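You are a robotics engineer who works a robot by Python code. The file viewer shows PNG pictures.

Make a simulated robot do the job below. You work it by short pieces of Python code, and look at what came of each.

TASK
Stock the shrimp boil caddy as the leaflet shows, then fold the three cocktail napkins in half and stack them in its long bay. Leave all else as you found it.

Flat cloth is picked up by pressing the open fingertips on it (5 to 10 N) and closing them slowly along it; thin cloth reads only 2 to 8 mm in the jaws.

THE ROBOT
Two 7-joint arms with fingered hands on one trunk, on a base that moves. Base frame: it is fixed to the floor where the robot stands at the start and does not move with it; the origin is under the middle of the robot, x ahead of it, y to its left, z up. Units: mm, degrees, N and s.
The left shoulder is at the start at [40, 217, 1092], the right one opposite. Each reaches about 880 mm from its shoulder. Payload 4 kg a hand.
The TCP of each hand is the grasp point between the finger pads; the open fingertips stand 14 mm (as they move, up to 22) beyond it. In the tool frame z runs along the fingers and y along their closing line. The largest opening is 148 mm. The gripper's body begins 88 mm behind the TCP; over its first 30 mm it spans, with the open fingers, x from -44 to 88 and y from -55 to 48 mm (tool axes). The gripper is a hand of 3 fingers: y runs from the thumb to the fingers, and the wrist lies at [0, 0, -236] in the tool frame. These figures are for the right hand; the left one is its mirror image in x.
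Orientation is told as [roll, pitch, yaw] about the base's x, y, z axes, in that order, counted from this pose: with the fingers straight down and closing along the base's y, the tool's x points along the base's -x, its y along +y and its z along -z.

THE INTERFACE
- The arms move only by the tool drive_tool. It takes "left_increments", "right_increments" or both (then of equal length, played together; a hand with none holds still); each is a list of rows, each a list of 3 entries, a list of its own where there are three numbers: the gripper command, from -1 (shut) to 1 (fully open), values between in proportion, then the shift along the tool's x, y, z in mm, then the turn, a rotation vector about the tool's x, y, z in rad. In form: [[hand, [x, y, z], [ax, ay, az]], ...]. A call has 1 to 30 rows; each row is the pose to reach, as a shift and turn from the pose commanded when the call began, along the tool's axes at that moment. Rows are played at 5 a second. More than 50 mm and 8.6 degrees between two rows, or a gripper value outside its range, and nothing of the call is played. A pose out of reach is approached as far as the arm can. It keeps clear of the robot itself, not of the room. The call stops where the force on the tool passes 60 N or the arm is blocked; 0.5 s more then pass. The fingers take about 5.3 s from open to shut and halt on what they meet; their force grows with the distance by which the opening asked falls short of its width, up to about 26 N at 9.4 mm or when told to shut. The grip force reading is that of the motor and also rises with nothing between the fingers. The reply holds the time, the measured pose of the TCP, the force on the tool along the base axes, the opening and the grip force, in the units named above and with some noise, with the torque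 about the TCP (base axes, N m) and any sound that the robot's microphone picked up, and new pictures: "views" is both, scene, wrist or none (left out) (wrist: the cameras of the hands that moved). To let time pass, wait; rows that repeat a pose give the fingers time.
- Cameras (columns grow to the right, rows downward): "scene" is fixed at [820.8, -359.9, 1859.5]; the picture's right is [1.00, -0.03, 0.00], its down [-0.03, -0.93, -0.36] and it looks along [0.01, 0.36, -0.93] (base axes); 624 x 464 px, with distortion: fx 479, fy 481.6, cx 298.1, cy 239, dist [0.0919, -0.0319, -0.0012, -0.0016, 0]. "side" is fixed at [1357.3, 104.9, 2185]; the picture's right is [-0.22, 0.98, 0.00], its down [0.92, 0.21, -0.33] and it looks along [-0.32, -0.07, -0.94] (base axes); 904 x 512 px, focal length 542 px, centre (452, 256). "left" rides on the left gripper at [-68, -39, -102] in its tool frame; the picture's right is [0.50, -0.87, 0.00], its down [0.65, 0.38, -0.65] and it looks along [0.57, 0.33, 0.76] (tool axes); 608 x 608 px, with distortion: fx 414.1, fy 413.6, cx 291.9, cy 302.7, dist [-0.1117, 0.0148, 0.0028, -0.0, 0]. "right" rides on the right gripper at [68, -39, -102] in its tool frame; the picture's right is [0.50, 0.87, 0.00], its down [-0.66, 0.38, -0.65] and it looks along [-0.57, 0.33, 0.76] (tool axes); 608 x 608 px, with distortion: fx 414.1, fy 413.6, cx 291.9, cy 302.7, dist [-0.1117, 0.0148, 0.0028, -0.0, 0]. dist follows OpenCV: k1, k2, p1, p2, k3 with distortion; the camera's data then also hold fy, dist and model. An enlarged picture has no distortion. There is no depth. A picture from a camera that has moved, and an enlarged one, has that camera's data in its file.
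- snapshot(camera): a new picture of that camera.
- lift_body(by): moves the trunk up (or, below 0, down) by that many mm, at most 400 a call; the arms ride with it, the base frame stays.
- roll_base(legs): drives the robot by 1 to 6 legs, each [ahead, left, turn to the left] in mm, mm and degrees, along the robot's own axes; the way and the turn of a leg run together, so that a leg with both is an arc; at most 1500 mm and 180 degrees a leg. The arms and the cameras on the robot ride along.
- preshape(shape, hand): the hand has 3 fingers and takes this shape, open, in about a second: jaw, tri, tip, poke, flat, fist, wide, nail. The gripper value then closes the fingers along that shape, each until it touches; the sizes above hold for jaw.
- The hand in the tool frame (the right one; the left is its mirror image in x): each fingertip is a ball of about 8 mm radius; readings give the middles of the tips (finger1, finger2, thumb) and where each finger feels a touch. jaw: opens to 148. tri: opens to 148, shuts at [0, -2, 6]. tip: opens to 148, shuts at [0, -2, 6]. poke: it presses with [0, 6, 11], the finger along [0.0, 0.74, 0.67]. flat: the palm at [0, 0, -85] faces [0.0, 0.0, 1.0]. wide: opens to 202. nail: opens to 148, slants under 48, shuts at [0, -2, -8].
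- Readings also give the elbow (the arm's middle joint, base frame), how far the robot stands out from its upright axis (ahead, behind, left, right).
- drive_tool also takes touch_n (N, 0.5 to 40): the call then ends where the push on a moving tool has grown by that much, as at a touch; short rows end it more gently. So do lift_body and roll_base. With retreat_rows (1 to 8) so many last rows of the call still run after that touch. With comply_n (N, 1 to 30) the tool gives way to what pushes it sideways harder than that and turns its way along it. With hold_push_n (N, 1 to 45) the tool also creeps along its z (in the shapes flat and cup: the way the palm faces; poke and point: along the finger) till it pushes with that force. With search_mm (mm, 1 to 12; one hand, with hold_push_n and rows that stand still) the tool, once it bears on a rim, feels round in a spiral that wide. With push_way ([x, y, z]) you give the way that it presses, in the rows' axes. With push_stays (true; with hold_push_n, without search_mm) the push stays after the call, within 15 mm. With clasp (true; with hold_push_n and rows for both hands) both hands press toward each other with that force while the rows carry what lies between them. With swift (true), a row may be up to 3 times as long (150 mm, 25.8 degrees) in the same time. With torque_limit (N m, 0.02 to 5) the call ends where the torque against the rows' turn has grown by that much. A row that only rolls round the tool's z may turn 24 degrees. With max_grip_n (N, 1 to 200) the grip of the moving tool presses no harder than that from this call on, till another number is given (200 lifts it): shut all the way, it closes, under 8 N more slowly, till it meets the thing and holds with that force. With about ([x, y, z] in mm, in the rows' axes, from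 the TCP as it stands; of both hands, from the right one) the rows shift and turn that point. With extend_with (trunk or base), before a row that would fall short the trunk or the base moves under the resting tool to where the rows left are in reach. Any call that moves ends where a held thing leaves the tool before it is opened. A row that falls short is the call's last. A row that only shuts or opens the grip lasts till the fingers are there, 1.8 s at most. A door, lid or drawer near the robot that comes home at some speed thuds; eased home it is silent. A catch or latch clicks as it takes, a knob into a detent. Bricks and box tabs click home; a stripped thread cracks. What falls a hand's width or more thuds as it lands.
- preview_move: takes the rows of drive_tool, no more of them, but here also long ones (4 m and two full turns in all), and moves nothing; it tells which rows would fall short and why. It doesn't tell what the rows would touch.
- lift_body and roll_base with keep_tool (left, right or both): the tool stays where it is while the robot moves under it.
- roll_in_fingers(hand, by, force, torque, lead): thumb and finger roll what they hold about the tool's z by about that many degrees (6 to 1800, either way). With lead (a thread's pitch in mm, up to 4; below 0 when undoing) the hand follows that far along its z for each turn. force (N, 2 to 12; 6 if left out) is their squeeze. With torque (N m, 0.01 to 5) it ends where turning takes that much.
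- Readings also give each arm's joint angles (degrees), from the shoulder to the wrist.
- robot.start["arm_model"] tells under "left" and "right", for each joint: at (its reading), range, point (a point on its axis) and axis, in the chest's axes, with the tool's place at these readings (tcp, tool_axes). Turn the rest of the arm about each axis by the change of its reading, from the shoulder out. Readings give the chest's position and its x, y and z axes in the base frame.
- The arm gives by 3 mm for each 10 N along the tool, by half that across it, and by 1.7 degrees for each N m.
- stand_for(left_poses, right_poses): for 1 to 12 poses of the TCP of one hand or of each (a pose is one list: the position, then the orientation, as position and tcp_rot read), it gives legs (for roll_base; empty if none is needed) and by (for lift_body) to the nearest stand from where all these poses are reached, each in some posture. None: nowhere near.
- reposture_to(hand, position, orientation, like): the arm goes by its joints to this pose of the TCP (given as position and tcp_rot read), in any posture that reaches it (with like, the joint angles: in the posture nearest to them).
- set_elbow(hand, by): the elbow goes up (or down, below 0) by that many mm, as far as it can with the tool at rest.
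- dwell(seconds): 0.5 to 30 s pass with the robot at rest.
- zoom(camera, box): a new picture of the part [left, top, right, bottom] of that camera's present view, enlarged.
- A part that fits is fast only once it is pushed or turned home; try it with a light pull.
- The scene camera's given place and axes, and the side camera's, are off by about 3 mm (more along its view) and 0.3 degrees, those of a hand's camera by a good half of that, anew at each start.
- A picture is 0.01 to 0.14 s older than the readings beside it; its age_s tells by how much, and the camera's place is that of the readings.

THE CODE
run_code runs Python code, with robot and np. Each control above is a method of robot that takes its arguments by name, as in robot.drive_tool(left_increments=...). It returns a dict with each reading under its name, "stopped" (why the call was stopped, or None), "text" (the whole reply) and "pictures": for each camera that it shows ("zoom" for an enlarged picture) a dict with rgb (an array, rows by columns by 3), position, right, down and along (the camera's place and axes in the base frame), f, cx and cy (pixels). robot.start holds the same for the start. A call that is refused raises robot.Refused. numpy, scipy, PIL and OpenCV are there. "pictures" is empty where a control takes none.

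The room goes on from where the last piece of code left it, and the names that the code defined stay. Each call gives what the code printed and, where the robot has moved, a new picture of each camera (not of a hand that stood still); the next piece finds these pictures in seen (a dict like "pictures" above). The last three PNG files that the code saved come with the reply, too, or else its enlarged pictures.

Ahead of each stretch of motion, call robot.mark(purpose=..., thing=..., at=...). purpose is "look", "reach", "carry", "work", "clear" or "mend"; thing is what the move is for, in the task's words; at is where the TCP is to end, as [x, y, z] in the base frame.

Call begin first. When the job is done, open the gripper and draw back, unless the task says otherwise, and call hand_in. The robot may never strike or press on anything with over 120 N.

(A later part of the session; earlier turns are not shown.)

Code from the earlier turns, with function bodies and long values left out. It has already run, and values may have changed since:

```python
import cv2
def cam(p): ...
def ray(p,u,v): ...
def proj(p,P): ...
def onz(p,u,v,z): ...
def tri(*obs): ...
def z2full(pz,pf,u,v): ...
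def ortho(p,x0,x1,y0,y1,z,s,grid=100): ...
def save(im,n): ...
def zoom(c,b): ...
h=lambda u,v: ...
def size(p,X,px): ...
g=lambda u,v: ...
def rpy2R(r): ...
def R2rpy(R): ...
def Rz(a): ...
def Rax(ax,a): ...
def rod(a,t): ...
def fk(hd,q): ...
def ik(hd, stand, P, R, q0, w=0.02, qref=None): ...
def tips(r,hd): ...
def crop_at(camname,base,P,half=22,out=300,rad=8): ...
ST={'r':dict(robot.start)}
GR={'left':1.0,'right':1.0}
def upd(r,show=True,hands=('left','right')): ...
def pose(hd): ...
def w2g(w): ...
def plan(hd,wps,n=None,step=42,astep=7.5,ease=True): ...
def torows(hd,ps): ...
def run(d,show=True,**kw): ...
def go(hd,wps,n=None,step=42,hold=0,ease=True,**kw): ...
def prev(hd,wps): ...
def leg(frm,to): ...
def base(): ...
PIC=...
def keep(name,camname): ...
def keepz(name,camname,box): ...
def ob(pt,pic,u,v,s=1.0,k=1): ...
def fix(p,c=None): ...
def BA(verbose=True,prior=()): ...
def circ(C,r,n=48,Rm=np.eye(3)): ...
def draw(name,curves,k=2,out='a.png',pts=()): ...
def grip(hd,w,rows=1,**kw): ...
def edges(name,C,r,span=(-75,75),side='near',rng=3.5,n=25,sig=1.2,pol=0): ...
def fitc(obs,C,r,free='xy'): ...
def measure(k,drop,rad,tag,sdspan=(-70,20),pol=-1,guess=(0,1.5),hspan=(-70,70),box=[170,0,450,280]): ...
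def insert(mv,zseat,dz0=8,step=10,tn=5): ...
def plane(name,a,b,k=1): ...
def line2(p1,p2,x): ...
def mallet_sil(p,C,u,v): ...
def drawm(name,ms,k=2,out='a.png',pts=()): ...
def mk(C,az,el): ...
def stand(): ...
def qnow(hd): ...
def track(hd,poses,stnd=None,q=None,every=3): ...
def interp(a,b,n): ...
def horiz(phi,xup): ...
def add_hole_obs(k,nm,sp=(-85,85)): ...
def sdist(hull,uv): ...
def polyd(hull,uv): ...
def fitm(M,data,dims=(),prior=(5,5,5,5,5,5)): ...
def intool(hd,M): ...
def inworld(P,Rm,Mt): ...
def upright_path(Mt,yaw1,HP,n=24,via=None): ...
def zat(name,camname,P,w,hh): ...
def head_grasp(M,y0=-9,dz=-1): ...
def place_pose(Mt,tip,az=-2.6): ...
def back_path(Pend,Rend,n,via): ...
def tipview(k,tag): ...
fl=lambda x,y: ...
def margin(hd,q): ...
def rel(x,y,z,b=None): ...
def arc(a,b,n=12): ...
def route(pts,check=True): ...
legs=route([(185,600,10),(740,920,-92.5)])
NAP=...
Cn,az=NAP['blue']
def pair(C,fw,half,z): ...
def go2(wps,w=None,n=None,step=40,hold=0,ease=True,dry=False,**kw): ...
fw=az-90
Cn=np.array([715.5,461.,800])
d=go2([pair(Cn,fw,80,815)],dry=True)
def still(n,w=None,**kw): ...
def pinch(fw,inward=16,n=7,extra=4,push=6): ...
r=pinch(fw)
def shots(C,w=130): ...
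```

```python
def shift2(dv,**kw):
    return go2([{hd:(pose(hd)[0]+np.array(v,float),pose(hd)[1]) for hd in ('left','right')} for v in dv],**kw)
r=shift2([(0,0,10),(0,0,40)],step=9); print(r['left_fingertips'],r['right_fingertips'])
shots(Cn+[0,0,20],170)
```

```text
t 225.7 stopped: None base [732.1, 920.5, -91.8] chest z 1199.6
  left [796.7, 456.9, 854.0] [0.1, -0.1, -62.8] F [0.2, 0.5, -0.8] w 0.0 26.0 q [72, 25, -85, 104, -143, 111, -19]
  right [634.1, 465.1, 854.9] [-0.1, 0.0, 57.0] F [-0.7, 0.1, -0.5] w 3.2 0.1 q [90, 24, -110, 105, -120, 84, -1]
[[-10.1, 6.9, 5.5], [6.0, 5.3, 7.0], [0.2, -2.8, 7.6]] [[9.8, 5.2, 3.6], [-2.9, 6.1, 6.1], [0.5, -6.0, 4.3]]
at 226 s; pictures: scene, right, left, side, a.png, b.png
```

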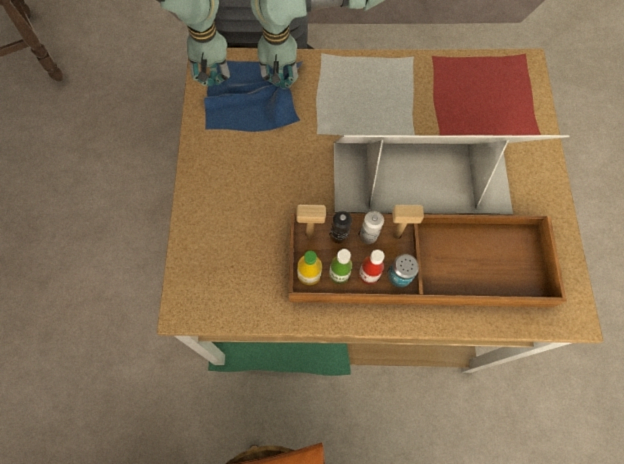

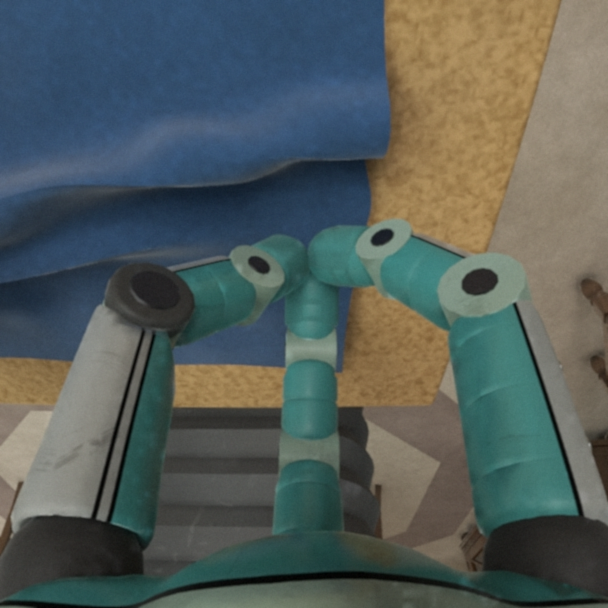

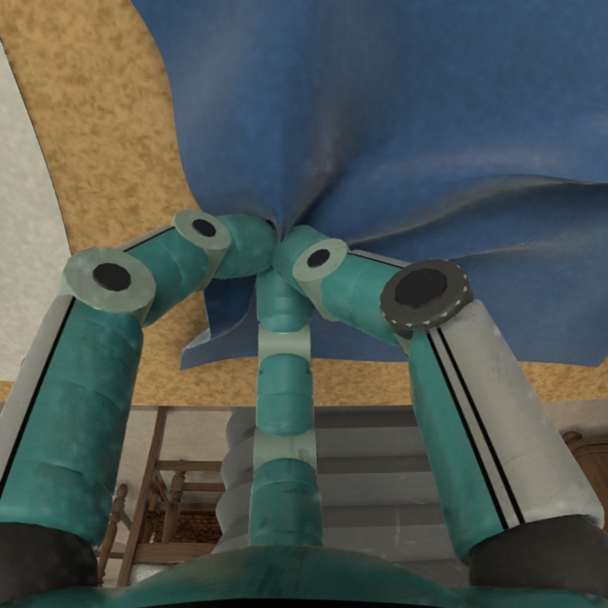

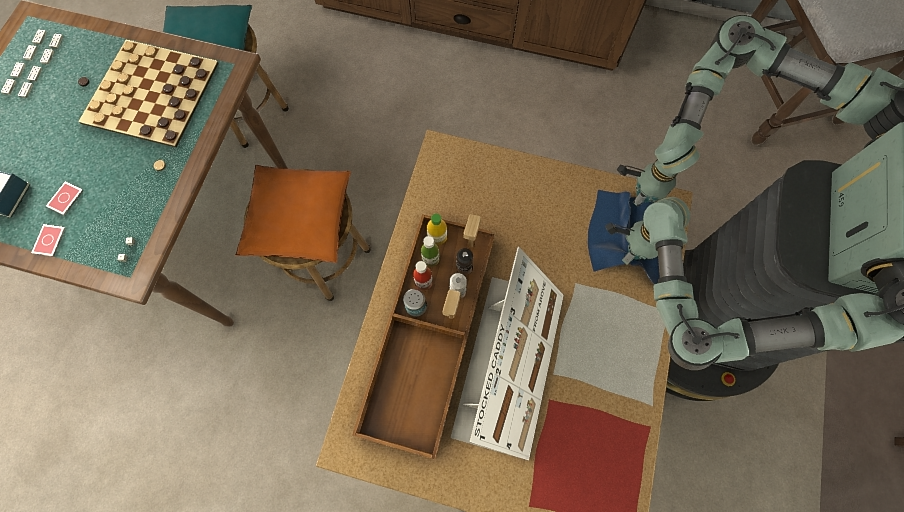

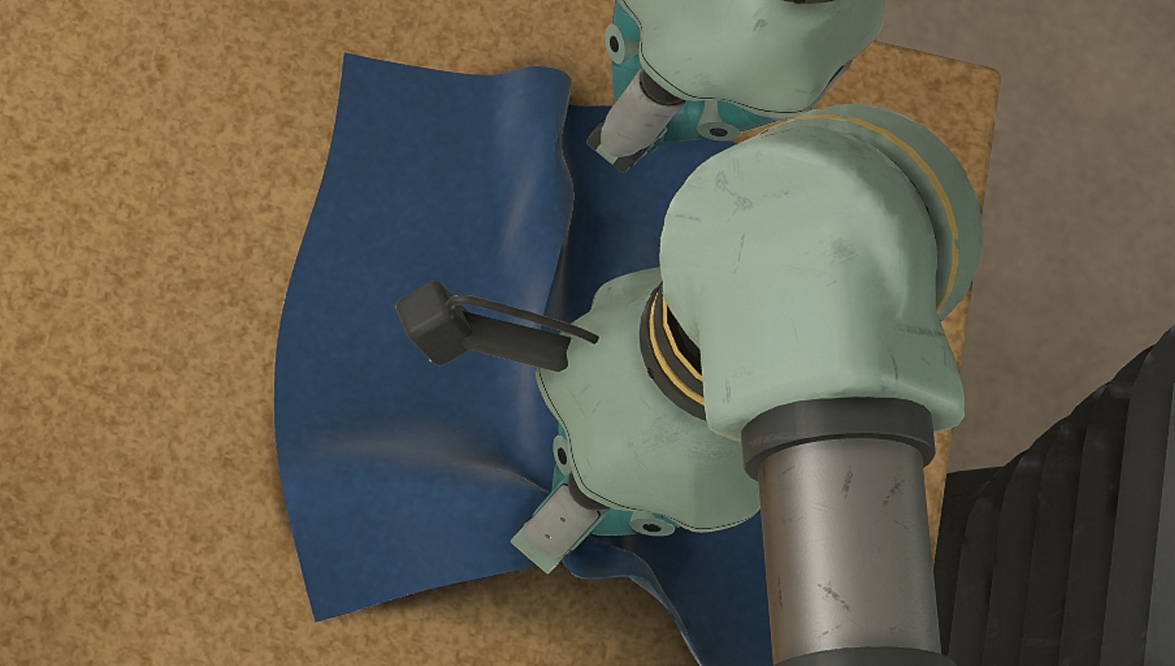

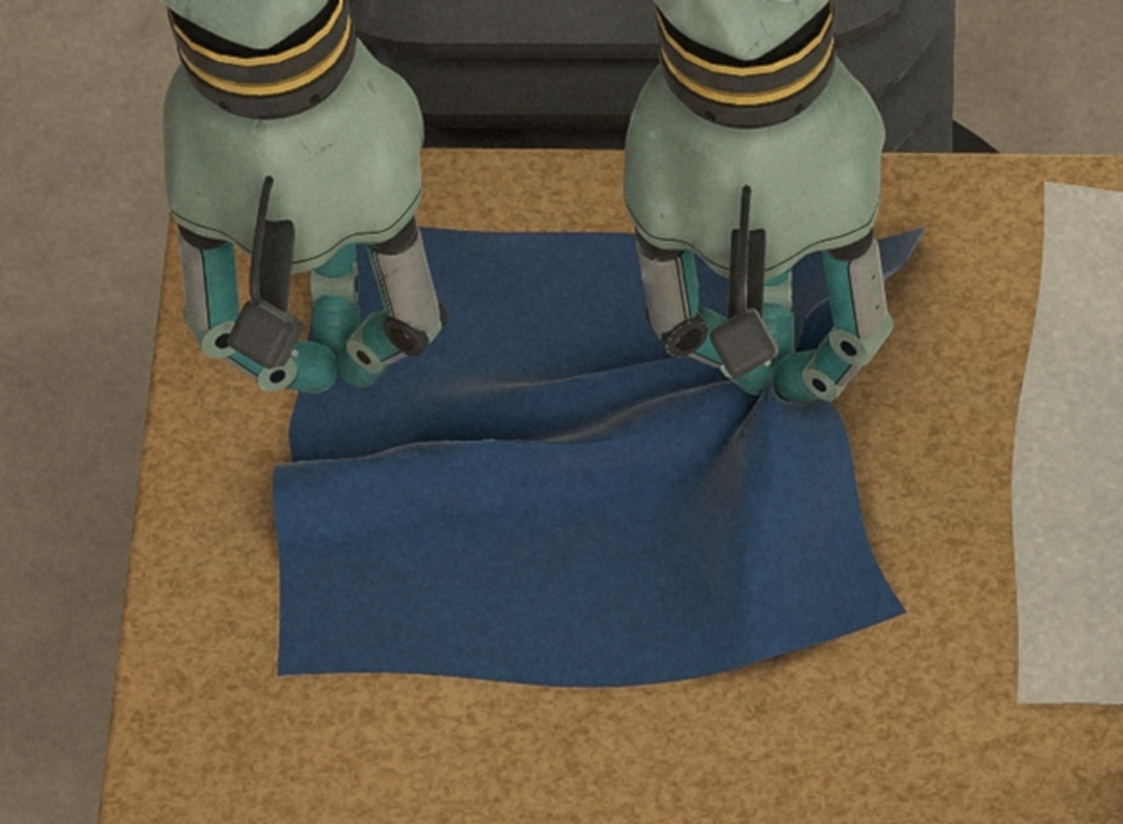

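```python
keep('r31','right'); keep('l14','left')
zs_,zc_=fix(PIC['zs']),fix(PIC['zc']); rr=fix(PIC['r31'])
s13=lambda u,v:((u+.5)/1.3-.5,(v+.5)/1.3-.5); s18=lambda u,v:((u+.5)/1.8-.5,(v+.5)/1.8-.5)
print('far right corner',tri((zs_,*s13(344,53)),(zc_,*s18(279,675))))
print('far left corner',tri((zs_,*s13(315,622)),(zc_,*s18(906,612))))
print('ridge end top',tri((zs_,*s13(565,72)),(zc_,*s18(274,466)),(rr,389,152)))
print('near right corner',onz(rr,342,371,800.5),'near edge',onz(rr,250,364,800.5),onz(rr,190,363,800.5))
print('right edge',[onz(rr,*q,800.5) for q in [(366,162),(371,205),(350,300),(385,40)]])
print('far edge',[onz(zc_,*s18(*q),800.5) for q in [(350,673),(450,677),(580,686)]])
print('crest',[onz(zc_,*s18(*q),815) for q in [(300,462),(380,456),(490,440)]])
save(ortho(rr,560,760,320,600,800.5,0.35,20),'a.png'); save(ortho(zc_,560,900,320,600,800.5,0.35,20),'b.png')
```

```text
far right corner (array([604.5, 354.1, 800.6]), [0.1, 0.1])
far left corner (array([848.6, 375.8, 800. ]), [0.2, 0.2])
ridge end top (array([602.4, 438.7, 817.3]), [0.4, 0.3, 0.7])
near right corner [613.9 574.6 800.5] near edge [667.3 565.5 800.5] [702.2 563.  800.5]
right edge [array([607.3, 448.2, 800.5]), array([604.2, 467.3, 800.5]), array([611.3, 519.8, 800.5]), array([602.8, 404.4, 800.5])]
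far edge [array([632.1, 354.2, 800.5]), array([670.9, 351.2, 800.5]), array([721.2, 345.6, 800.5])]
crest [array([612. , 442.4, 815. ]), array([643.4, 444.4, 815. ]), array([686.6, 450.7, 815. ])]
at 226 s; pictures: a.png, b.png
```

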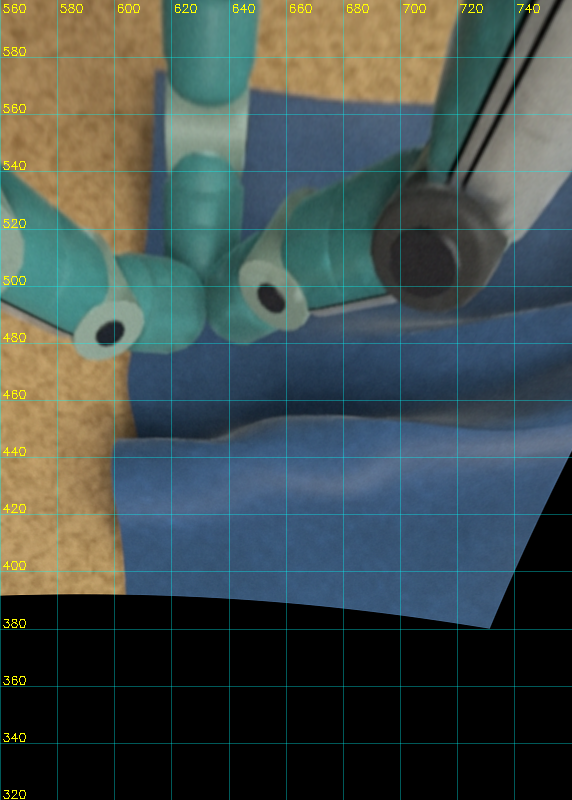

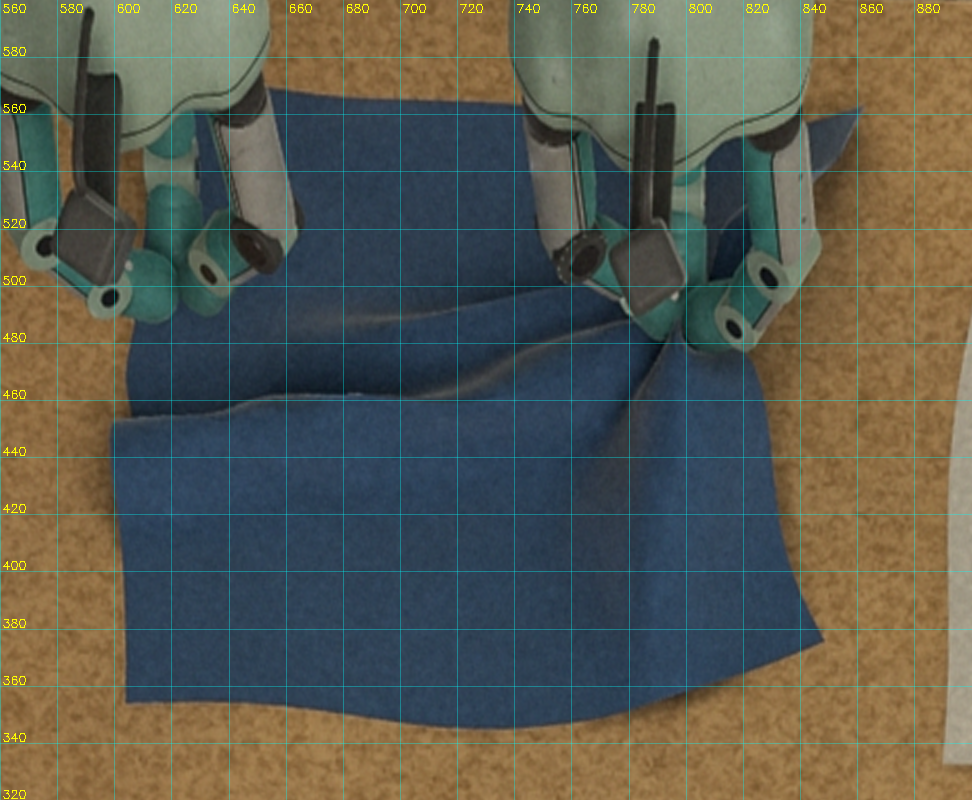

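```python
import inspect
print(pose('left'),pose('right'))
print(ST['r'].keys())
print(ST['r']['text'])
```

```text
(array([796.7, 456.9, 854. ]), array([[-0.5,  0.9,  0. ],
       [ 0.9,  0.5, -0. ],
       [-0. ,  0. , -1. ]])) (array([634.1, 465.1, 854.9]), array([[-0.5, -0.8,  0. ],
       [-0.8,  0.5, -0. ],
       [ 0. , -0. , -1. ]]))
dict_keys(['stopped', 'text', 'clock', 'left_position', 'left_tcp_rot', 'left_force', 'left_wrist_torque', 'left_grip_width', 'left_gripper_force', 'left_shape', 'left_fingertips', 'left_joint angles', 'left_elbow', 'right_position', 'right_tcp_rot', 'right_force', 'right_wrist_torque', 'right_grip_width', 'right_gripper_force', 'right_shape', 'right_fingertips', 'right_joint angles', 'right_elbow', 'trunk travel left (down, up)', 'robot x, y, heading', 'stands out', 'chest position', 'chest axes', 'pictures', 'arm_model', "right joints allow a turn about the tool's z of", 'left_mean force', 'right_mean force', 'right_touch', 'stopped in row 7 (right hand)', 'stopped in row 6 (right hand)', "left joints allow a turn about the tool's z of", 'left_touch', 'stopped in row 5 (left hand)', 'cut short'])
clock: 225.7
left_position: [796.7, 456.9, 854.0]
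left_tcp_rot: [0.1, -0.1, -62.8]
left_force: [0.2, 0.5, -0.8]
left_wrist_torque: [-0.08, 0.05, -0.01]
left_grip_width: 0.0
left_gripper_force: 26.0
left_shape: jaw
left_fingertips: [[-10.1, 6.9, 5.5], [6.0, 5.3, 7.0], [0.2, -2.8, 7.6]]
left_joint angles: [71.8, 25.4, -84.9, 103.9, -143.1, 111.3, -19.4]
left_elbow: [1064.0, 541.0, 1096.0]
right_position: [634.1, 465.1, 854.9]
right_tcp_rot: [-0.1, 0.0, 57.0]
right_force: [-0.7, 0.1, -0.5]
right_wrist_torque: [-0.02, -0.12, -0.03]
right_grip_width: 3.2
right_gripper_force: 0.1
right_shape: jaw
right_fingertips: [[9.8, 5.2, 3.6], [-2.9, 6.1, 6.1], [0.5, -6.0, 4.3]]
right_joint angles: [89.6, 23.6, -109.8, 104.7, -120.2, 83.8, -0.9]
right_elbow: [381.0, 545.0, 1188.0]
left joints allow a turn about the tool's z of: [170.0, -210.0]
right joints allow a turn about the tool's z of: [200.0, -180.0]
trunk travel left (down, up): [-371.0, 134.0]
robot x, y, heading: [732.1, 920.5, -91.8]
stands out: [570.0, 280.0, 410.0, 400.0]
chest position: [731.2, 913.0, 1199.6]
chest axes: [[-0.0348, -0.9994, -0.0049], [0.9994, -0.0348, 0.0], [-0.0002, -0.0049, 1.0]]
at 226 s; pictures: none, as the robot has not moved
```

```python
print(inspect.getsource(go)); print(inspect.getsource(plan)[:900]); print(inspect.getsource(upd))
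shots([725,465,810],170)
p=fix(keep('rw','right'))
o=ortho(p,560,780,330,600,801,0.35,grid=50)
save(np.hstack([cv2.resize(p['rgb'],(o.shape[0],o.shape[0])),o]),'c.png')
```

```text
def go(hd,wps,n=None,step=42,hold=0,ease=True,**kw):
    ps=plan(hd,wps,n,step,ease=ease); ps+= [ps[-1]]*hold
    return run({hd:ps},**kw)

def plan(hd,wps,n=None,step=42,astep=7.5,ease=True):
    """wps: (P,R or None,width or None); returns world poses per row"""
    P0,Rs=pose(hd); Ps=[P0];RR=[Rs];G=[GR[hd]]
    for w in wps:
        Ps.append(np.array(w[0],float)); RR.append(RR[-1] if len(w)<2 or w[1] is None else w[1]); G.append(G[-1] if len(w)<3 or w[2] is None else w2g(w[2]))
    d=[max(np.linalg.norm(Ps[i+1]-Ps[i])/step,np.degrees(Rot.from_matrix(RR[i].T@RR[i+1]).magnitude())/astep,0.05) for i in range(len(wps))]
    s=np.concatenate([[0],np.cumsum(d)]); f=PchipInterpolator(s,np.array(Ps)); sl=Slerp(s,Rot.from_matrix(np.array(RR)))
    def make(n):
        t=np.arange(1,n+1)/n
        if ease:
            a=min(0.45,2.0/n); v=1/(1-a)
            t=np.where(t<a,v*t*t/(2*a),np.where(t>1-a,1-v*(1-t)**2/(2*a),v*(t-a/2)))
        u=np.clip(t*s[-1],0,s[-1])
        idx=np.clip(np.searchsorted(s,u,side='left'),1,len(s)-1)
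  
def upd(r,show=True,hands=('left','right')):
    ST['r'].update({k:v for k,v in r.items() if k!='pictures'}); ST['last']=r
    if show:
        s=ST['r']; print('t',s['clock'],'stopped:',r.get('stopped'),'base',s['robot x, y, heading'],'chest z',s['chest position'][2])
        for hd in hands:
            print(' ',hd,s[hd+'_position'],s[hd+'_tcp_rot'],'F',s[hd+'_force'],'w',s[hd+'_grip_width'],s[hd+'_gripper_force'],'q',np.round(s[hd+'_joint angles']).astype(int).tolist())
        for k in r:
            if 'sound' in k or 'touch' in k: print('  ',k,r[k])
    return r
at 226 s; pictures: a.png, b.png, c.png
```

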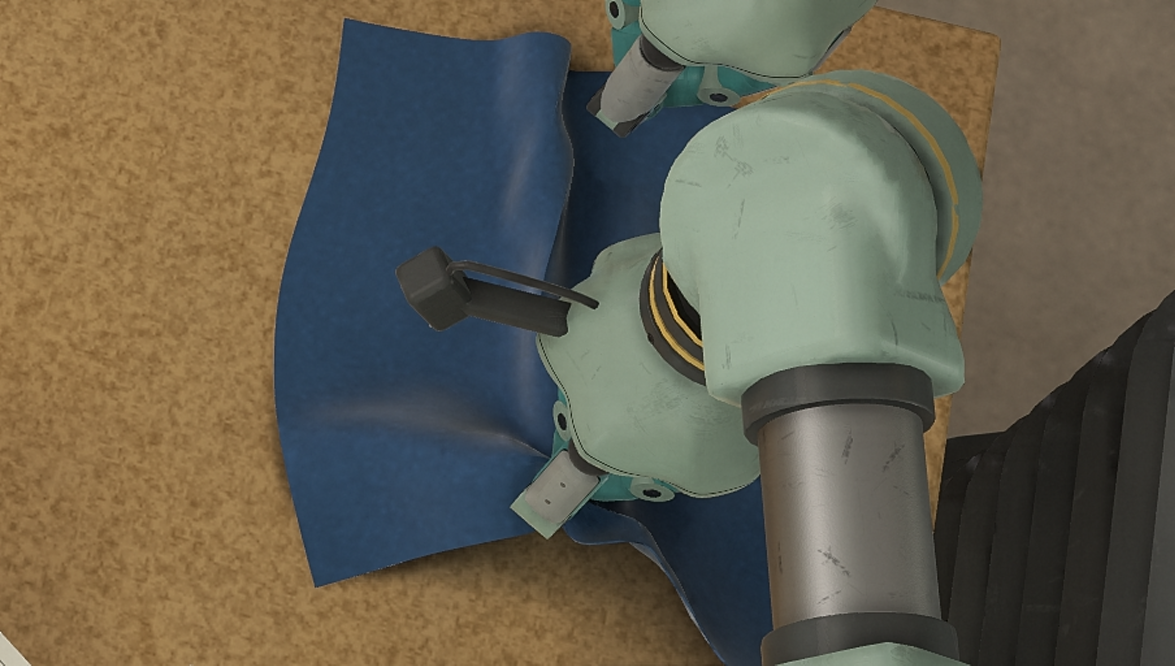

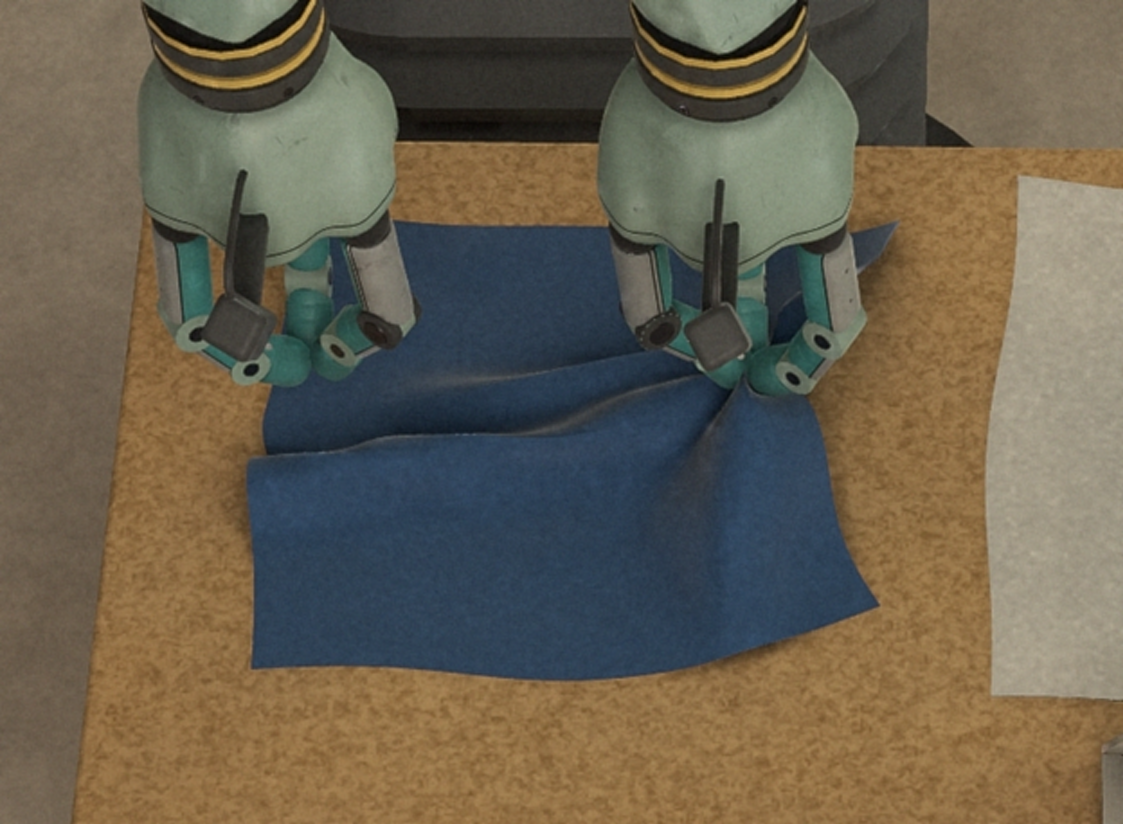

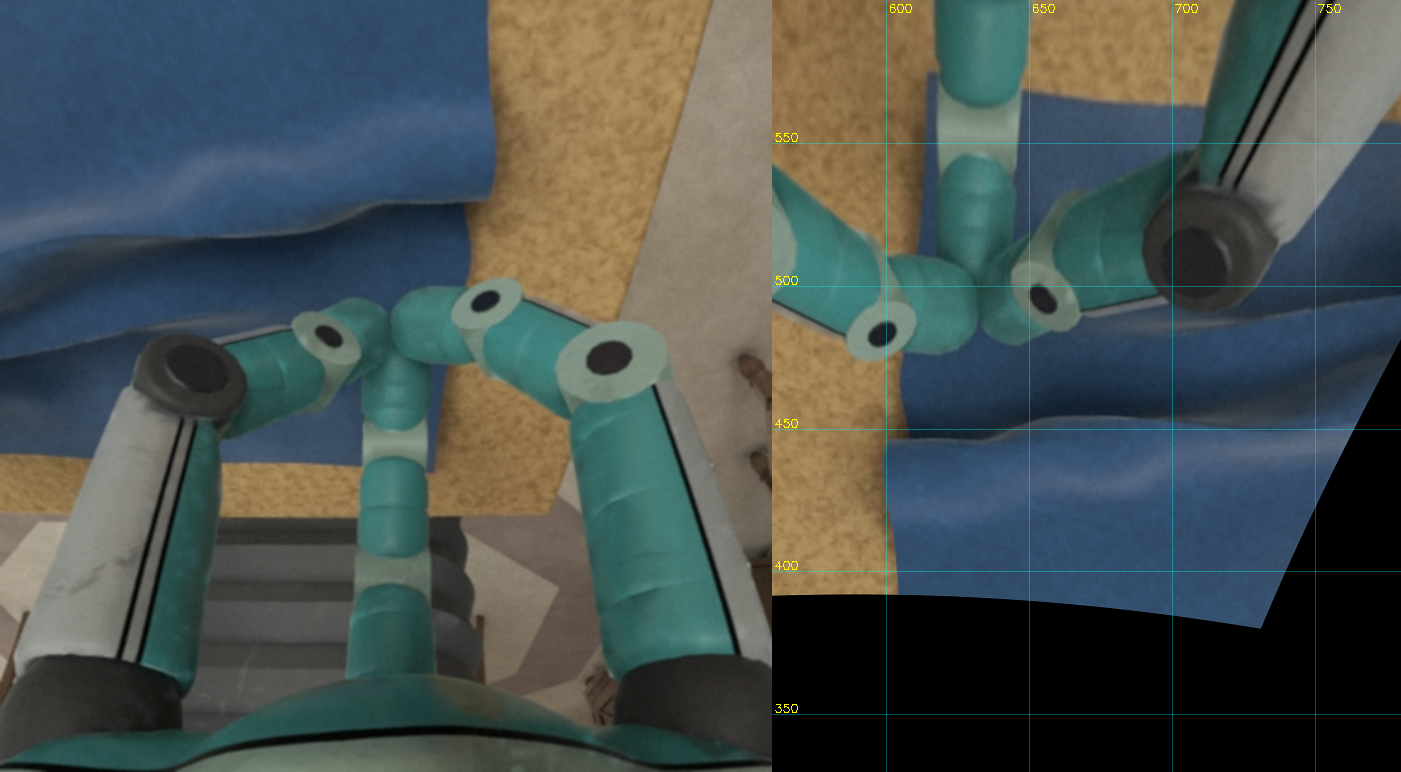

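```python
robot.mark(purpose='mend',thing='blue napkin',at=[655,447,816])
r=go('right',[((655,448,846),None,78)],n=4,hold=1)
print(r['right_fingertips'])
P,Rm=pose('right'); T=[P+Rm@np.array(t) for t in r['right_fingertips']]; print(np.round(T))
p=fix(keep('rw','right'))
o=ortho(p,560,780,330,600,806,0.35,grid=50)
for t in T: cv2.circle(o,(int((t[0]-560)/.35),int((600-t[1])/.35)),int(8/.35),(255,0,0),1)
save(np.hstack([cv2.resize(p['rgb'],(o.shape[0],o.shape[0])),o]),'c.png')
```

```text
t 227.0 stopped: None base [732.1, 920.5, -91.8] chest z 1199.6
  right [655.5, 448.6, 846.2] [-0.1, 0.0, 57.0] F [-0.9, 0.1, -0.1] w 79.1 0.0 q [88, 20, -109, 99, -119, 84, -3]
[[40.9, 23.3, 5.6], [-41.3, 24.4, 5.6], [0.2, -48.0, 6.4]]
[[614. 427. 841.]
 [658. 497. 841.]
 [696. 422. 840.]]
at 227 s; pictures: scene, right, side, c.png
```

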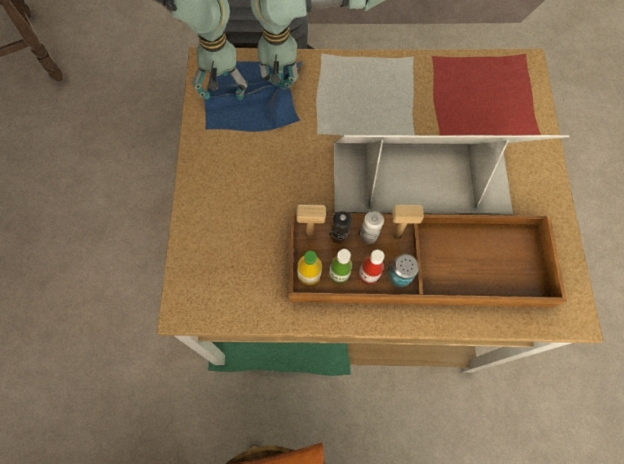

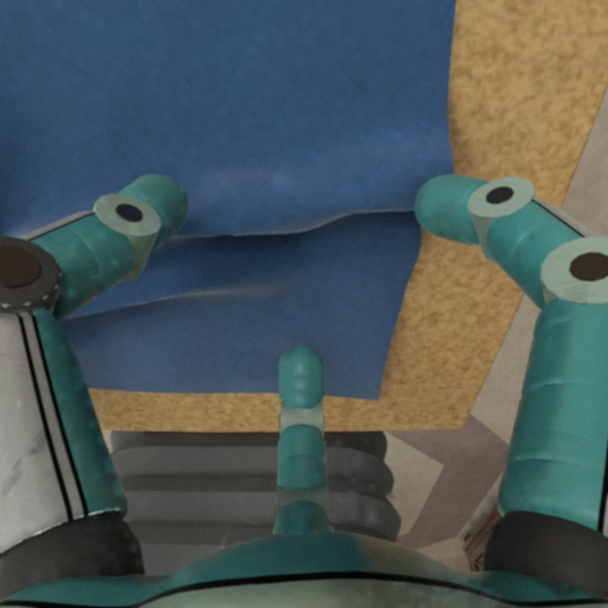

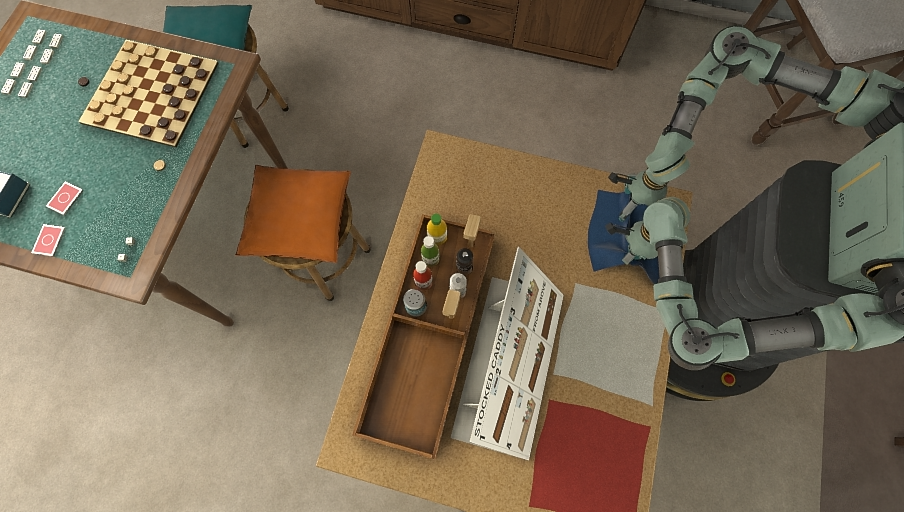

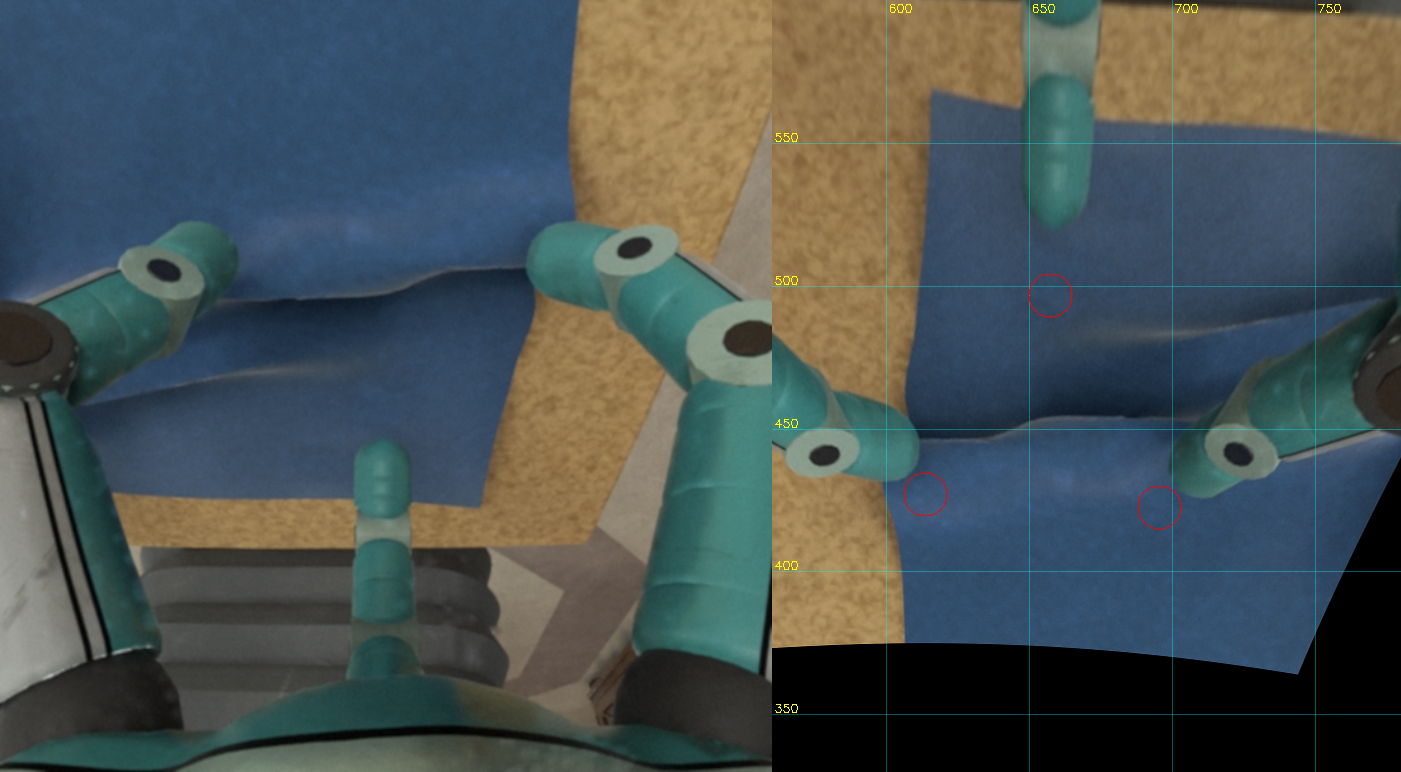

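```python
r=go('right',[((655,445,824),None,None)],n=2,ease=False)
r=go('right',[((655,444.5,811),None,None)],n=4,ease=False,touch_n=4)
P,Rm=pose('right')
ws=[78,78]+list(np.arange(74,13,-4.0))
ps=[(P,Rm,w2g(w)) for w in ws]+[(P,Rm,-1.0)]*4
r=run({'right':ps},hold_push_n=7)
print(r['right_fingertips'])
shots([725,465,810],170)
```

```text
t 227.9 stopped: None base [732.1, 920.5, -91.8] chest z 1199.6
  right [655.4, 444.5, 823.5] [-0.1, 0.0, 57.1] F [-1.1, -0.2, 0.6] w 78.9 0.1 q [86, 19, -110, 96, -120, 82, -3]
t 229.4 stopped: stopped in row 4 (right hand): the force on the tool changed by as much as was asked; the commanded pose now lies on the row's line, as far along as the tool got base [732.1, 920.5, -91.8] chest z 1199.6
  right [654.9, 444.5, 815.9] [0.0, 0.0, 57.1] F [-0.9, -0.3, 1.7] w 78.9 0.0 q [85, 19, -110, 95, -121, 81, -3]
t 238.9 stopped: None base [732.1, 920.5, -91.8] chest z 1199.6
  right [655.0, 444.2, 812.6] [-0.2, 0.1, 57.0] F [-0.5, -0.7, 7.2] w 16.1 25.7 q [85, 19, -110, 95, -121, 81, -3]
[[8.1, 5.0, 2.1], [-8.5, 5.9, 2.1], [0.1, -9.8, 2.9]]
at 239 s; pictures: scene, right, side, a.png, b.png
```

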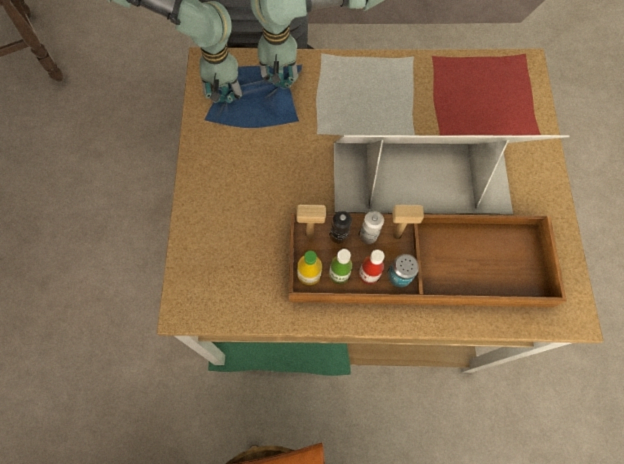

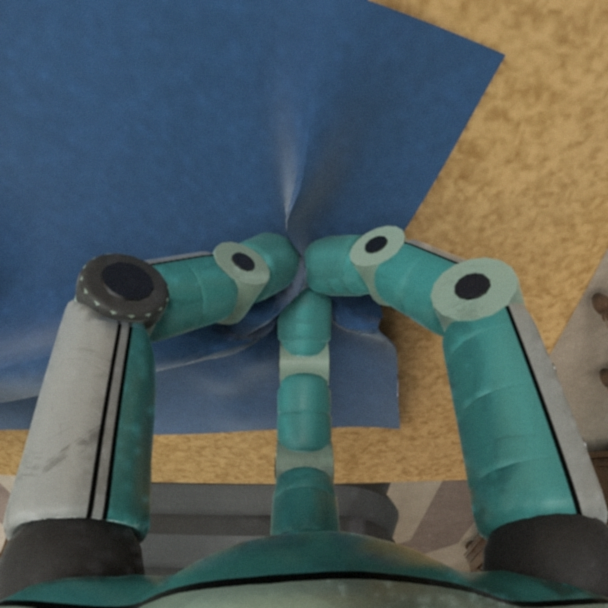

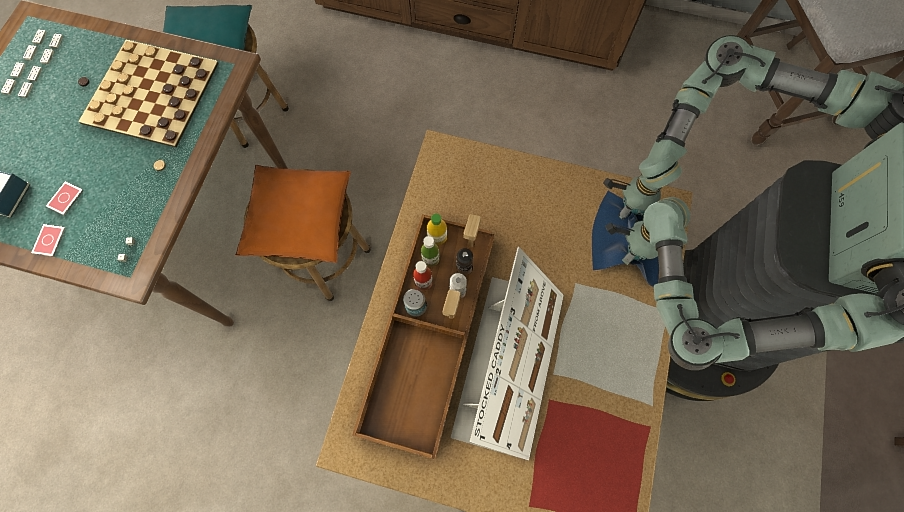

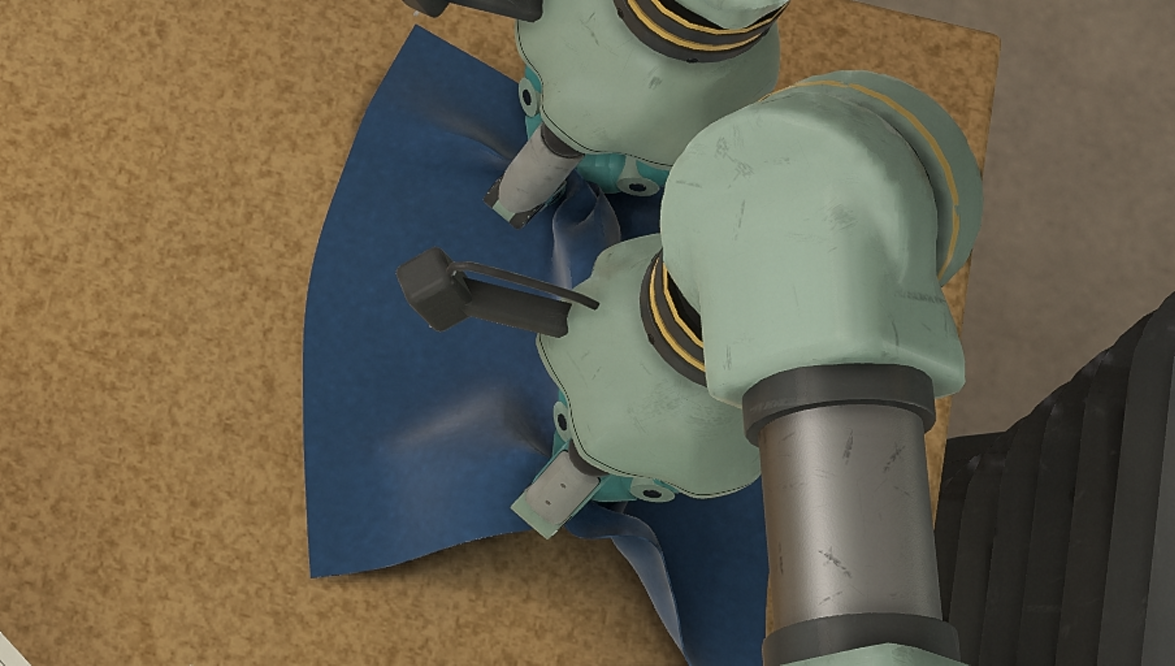

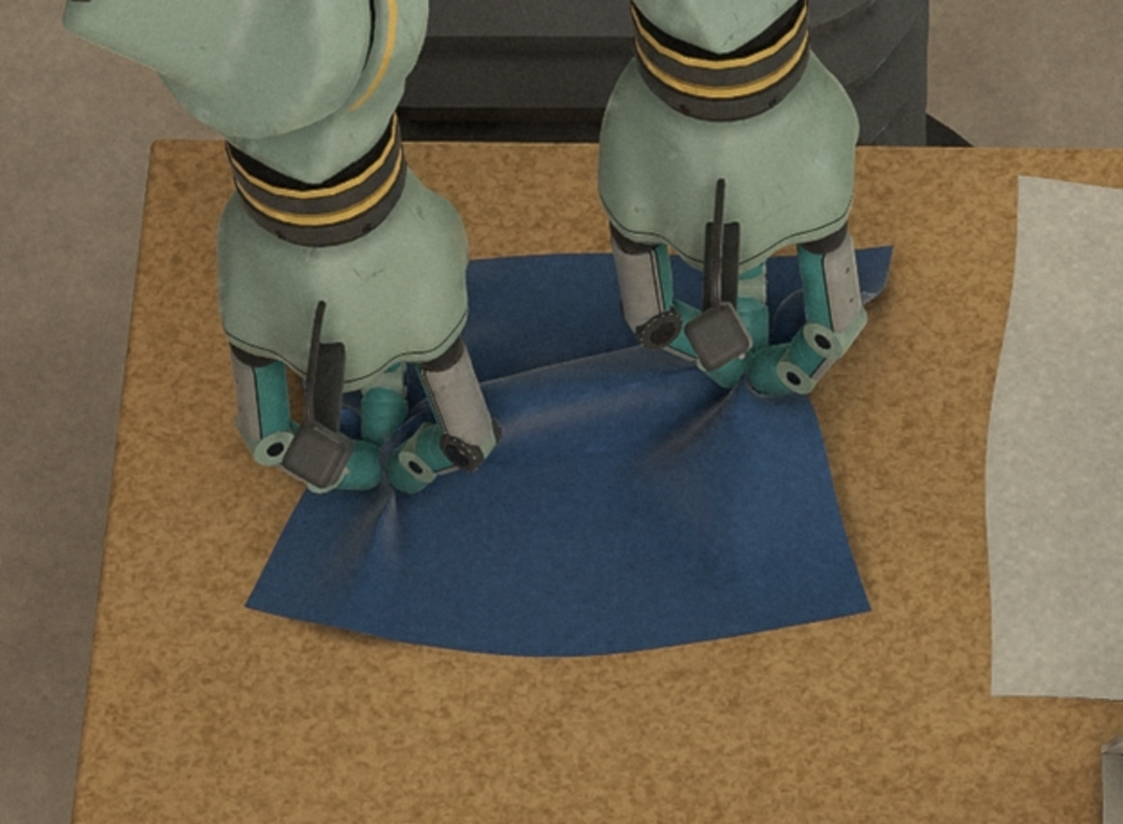

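```python
keepz('z1','right',[200,170,420,390]); keep('lw','left')
a=PIC['z1']['rgb']; b=PIC['lw']['rgb']
g=lambda im:(255*(im/255.)**0.65).astype(np.uint8)
save(np.hstack([cv2.resize(g(a),(800,800),interpolation=cv2.INTER_CUBIC),cv2.resize(g(b),(800,800),interpolation=cv2.INTER_CUBIC)]),'c.png')
save(ortho(fix(PIC['zc']),560,920,320,620,801,0.35,grid=50),'b.png')
```

```text
at 241 s; pictures: c.png, b.png
```

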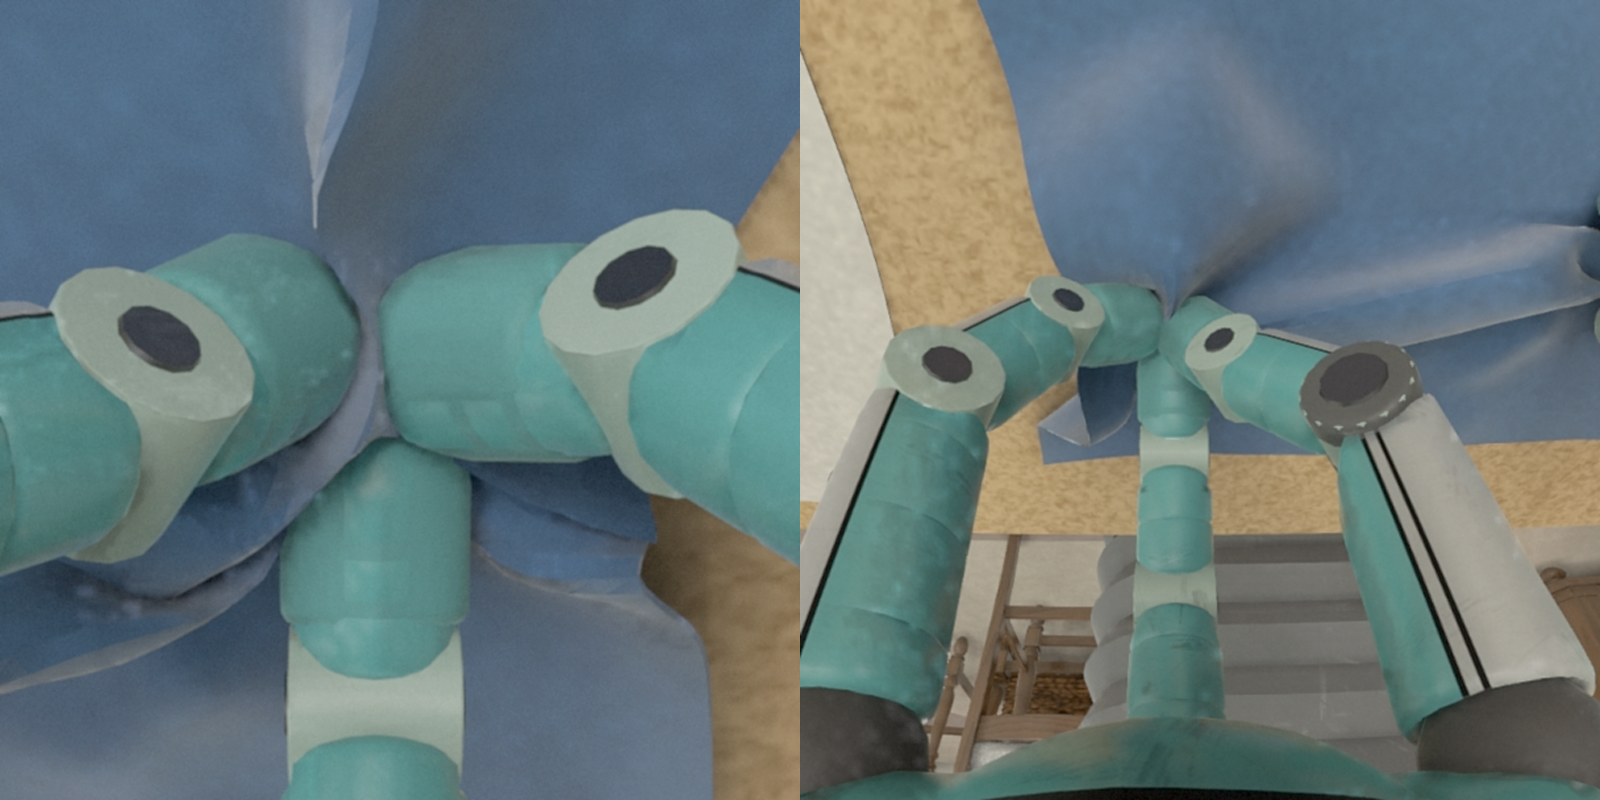

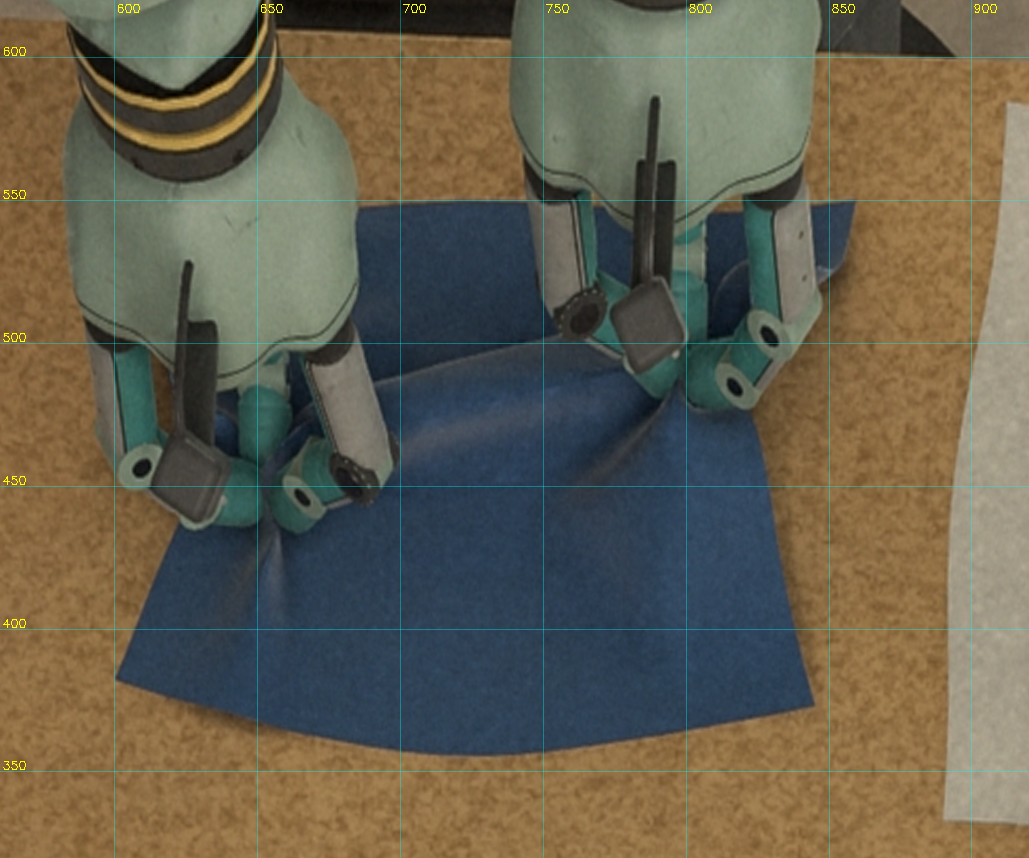

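```python
robot.mark(purpose='work',thing='blue napkin (fold)',at=[726,456,990])
pl=pair((726,456),fw,71,870); ph=pair((726,458),fw,72,990)
pl['right']=(pl['right'][0]+[0,-5,-12],pl['right'][1])
r=go2([pl,ph],step=18,hold=2)
shots([725,465,920],190)
keep('lw','left'); keep('rw','right')
```

```text
t 243.7 stopped: None base [732.1, 920.5, -91.8] chest z 1199.3
  left [797.6, 454.0, 989.9] [0.1, -0.1, -62.8] F [-0.2, 0.1, 0.2] w 0.0 25.9 q [87, 26, -80, 107, -133, 122, -22]
  right [654.1, 461.3, 987.6] [0.3, -0.1, 57.5] F [0.2, 0.0, -0.5] w 15.9 25.8 q [103, 22, -103, 105, -108, 95, -7]
at 244 s; pictures: scene, right, left, side, a.png, b.png
```

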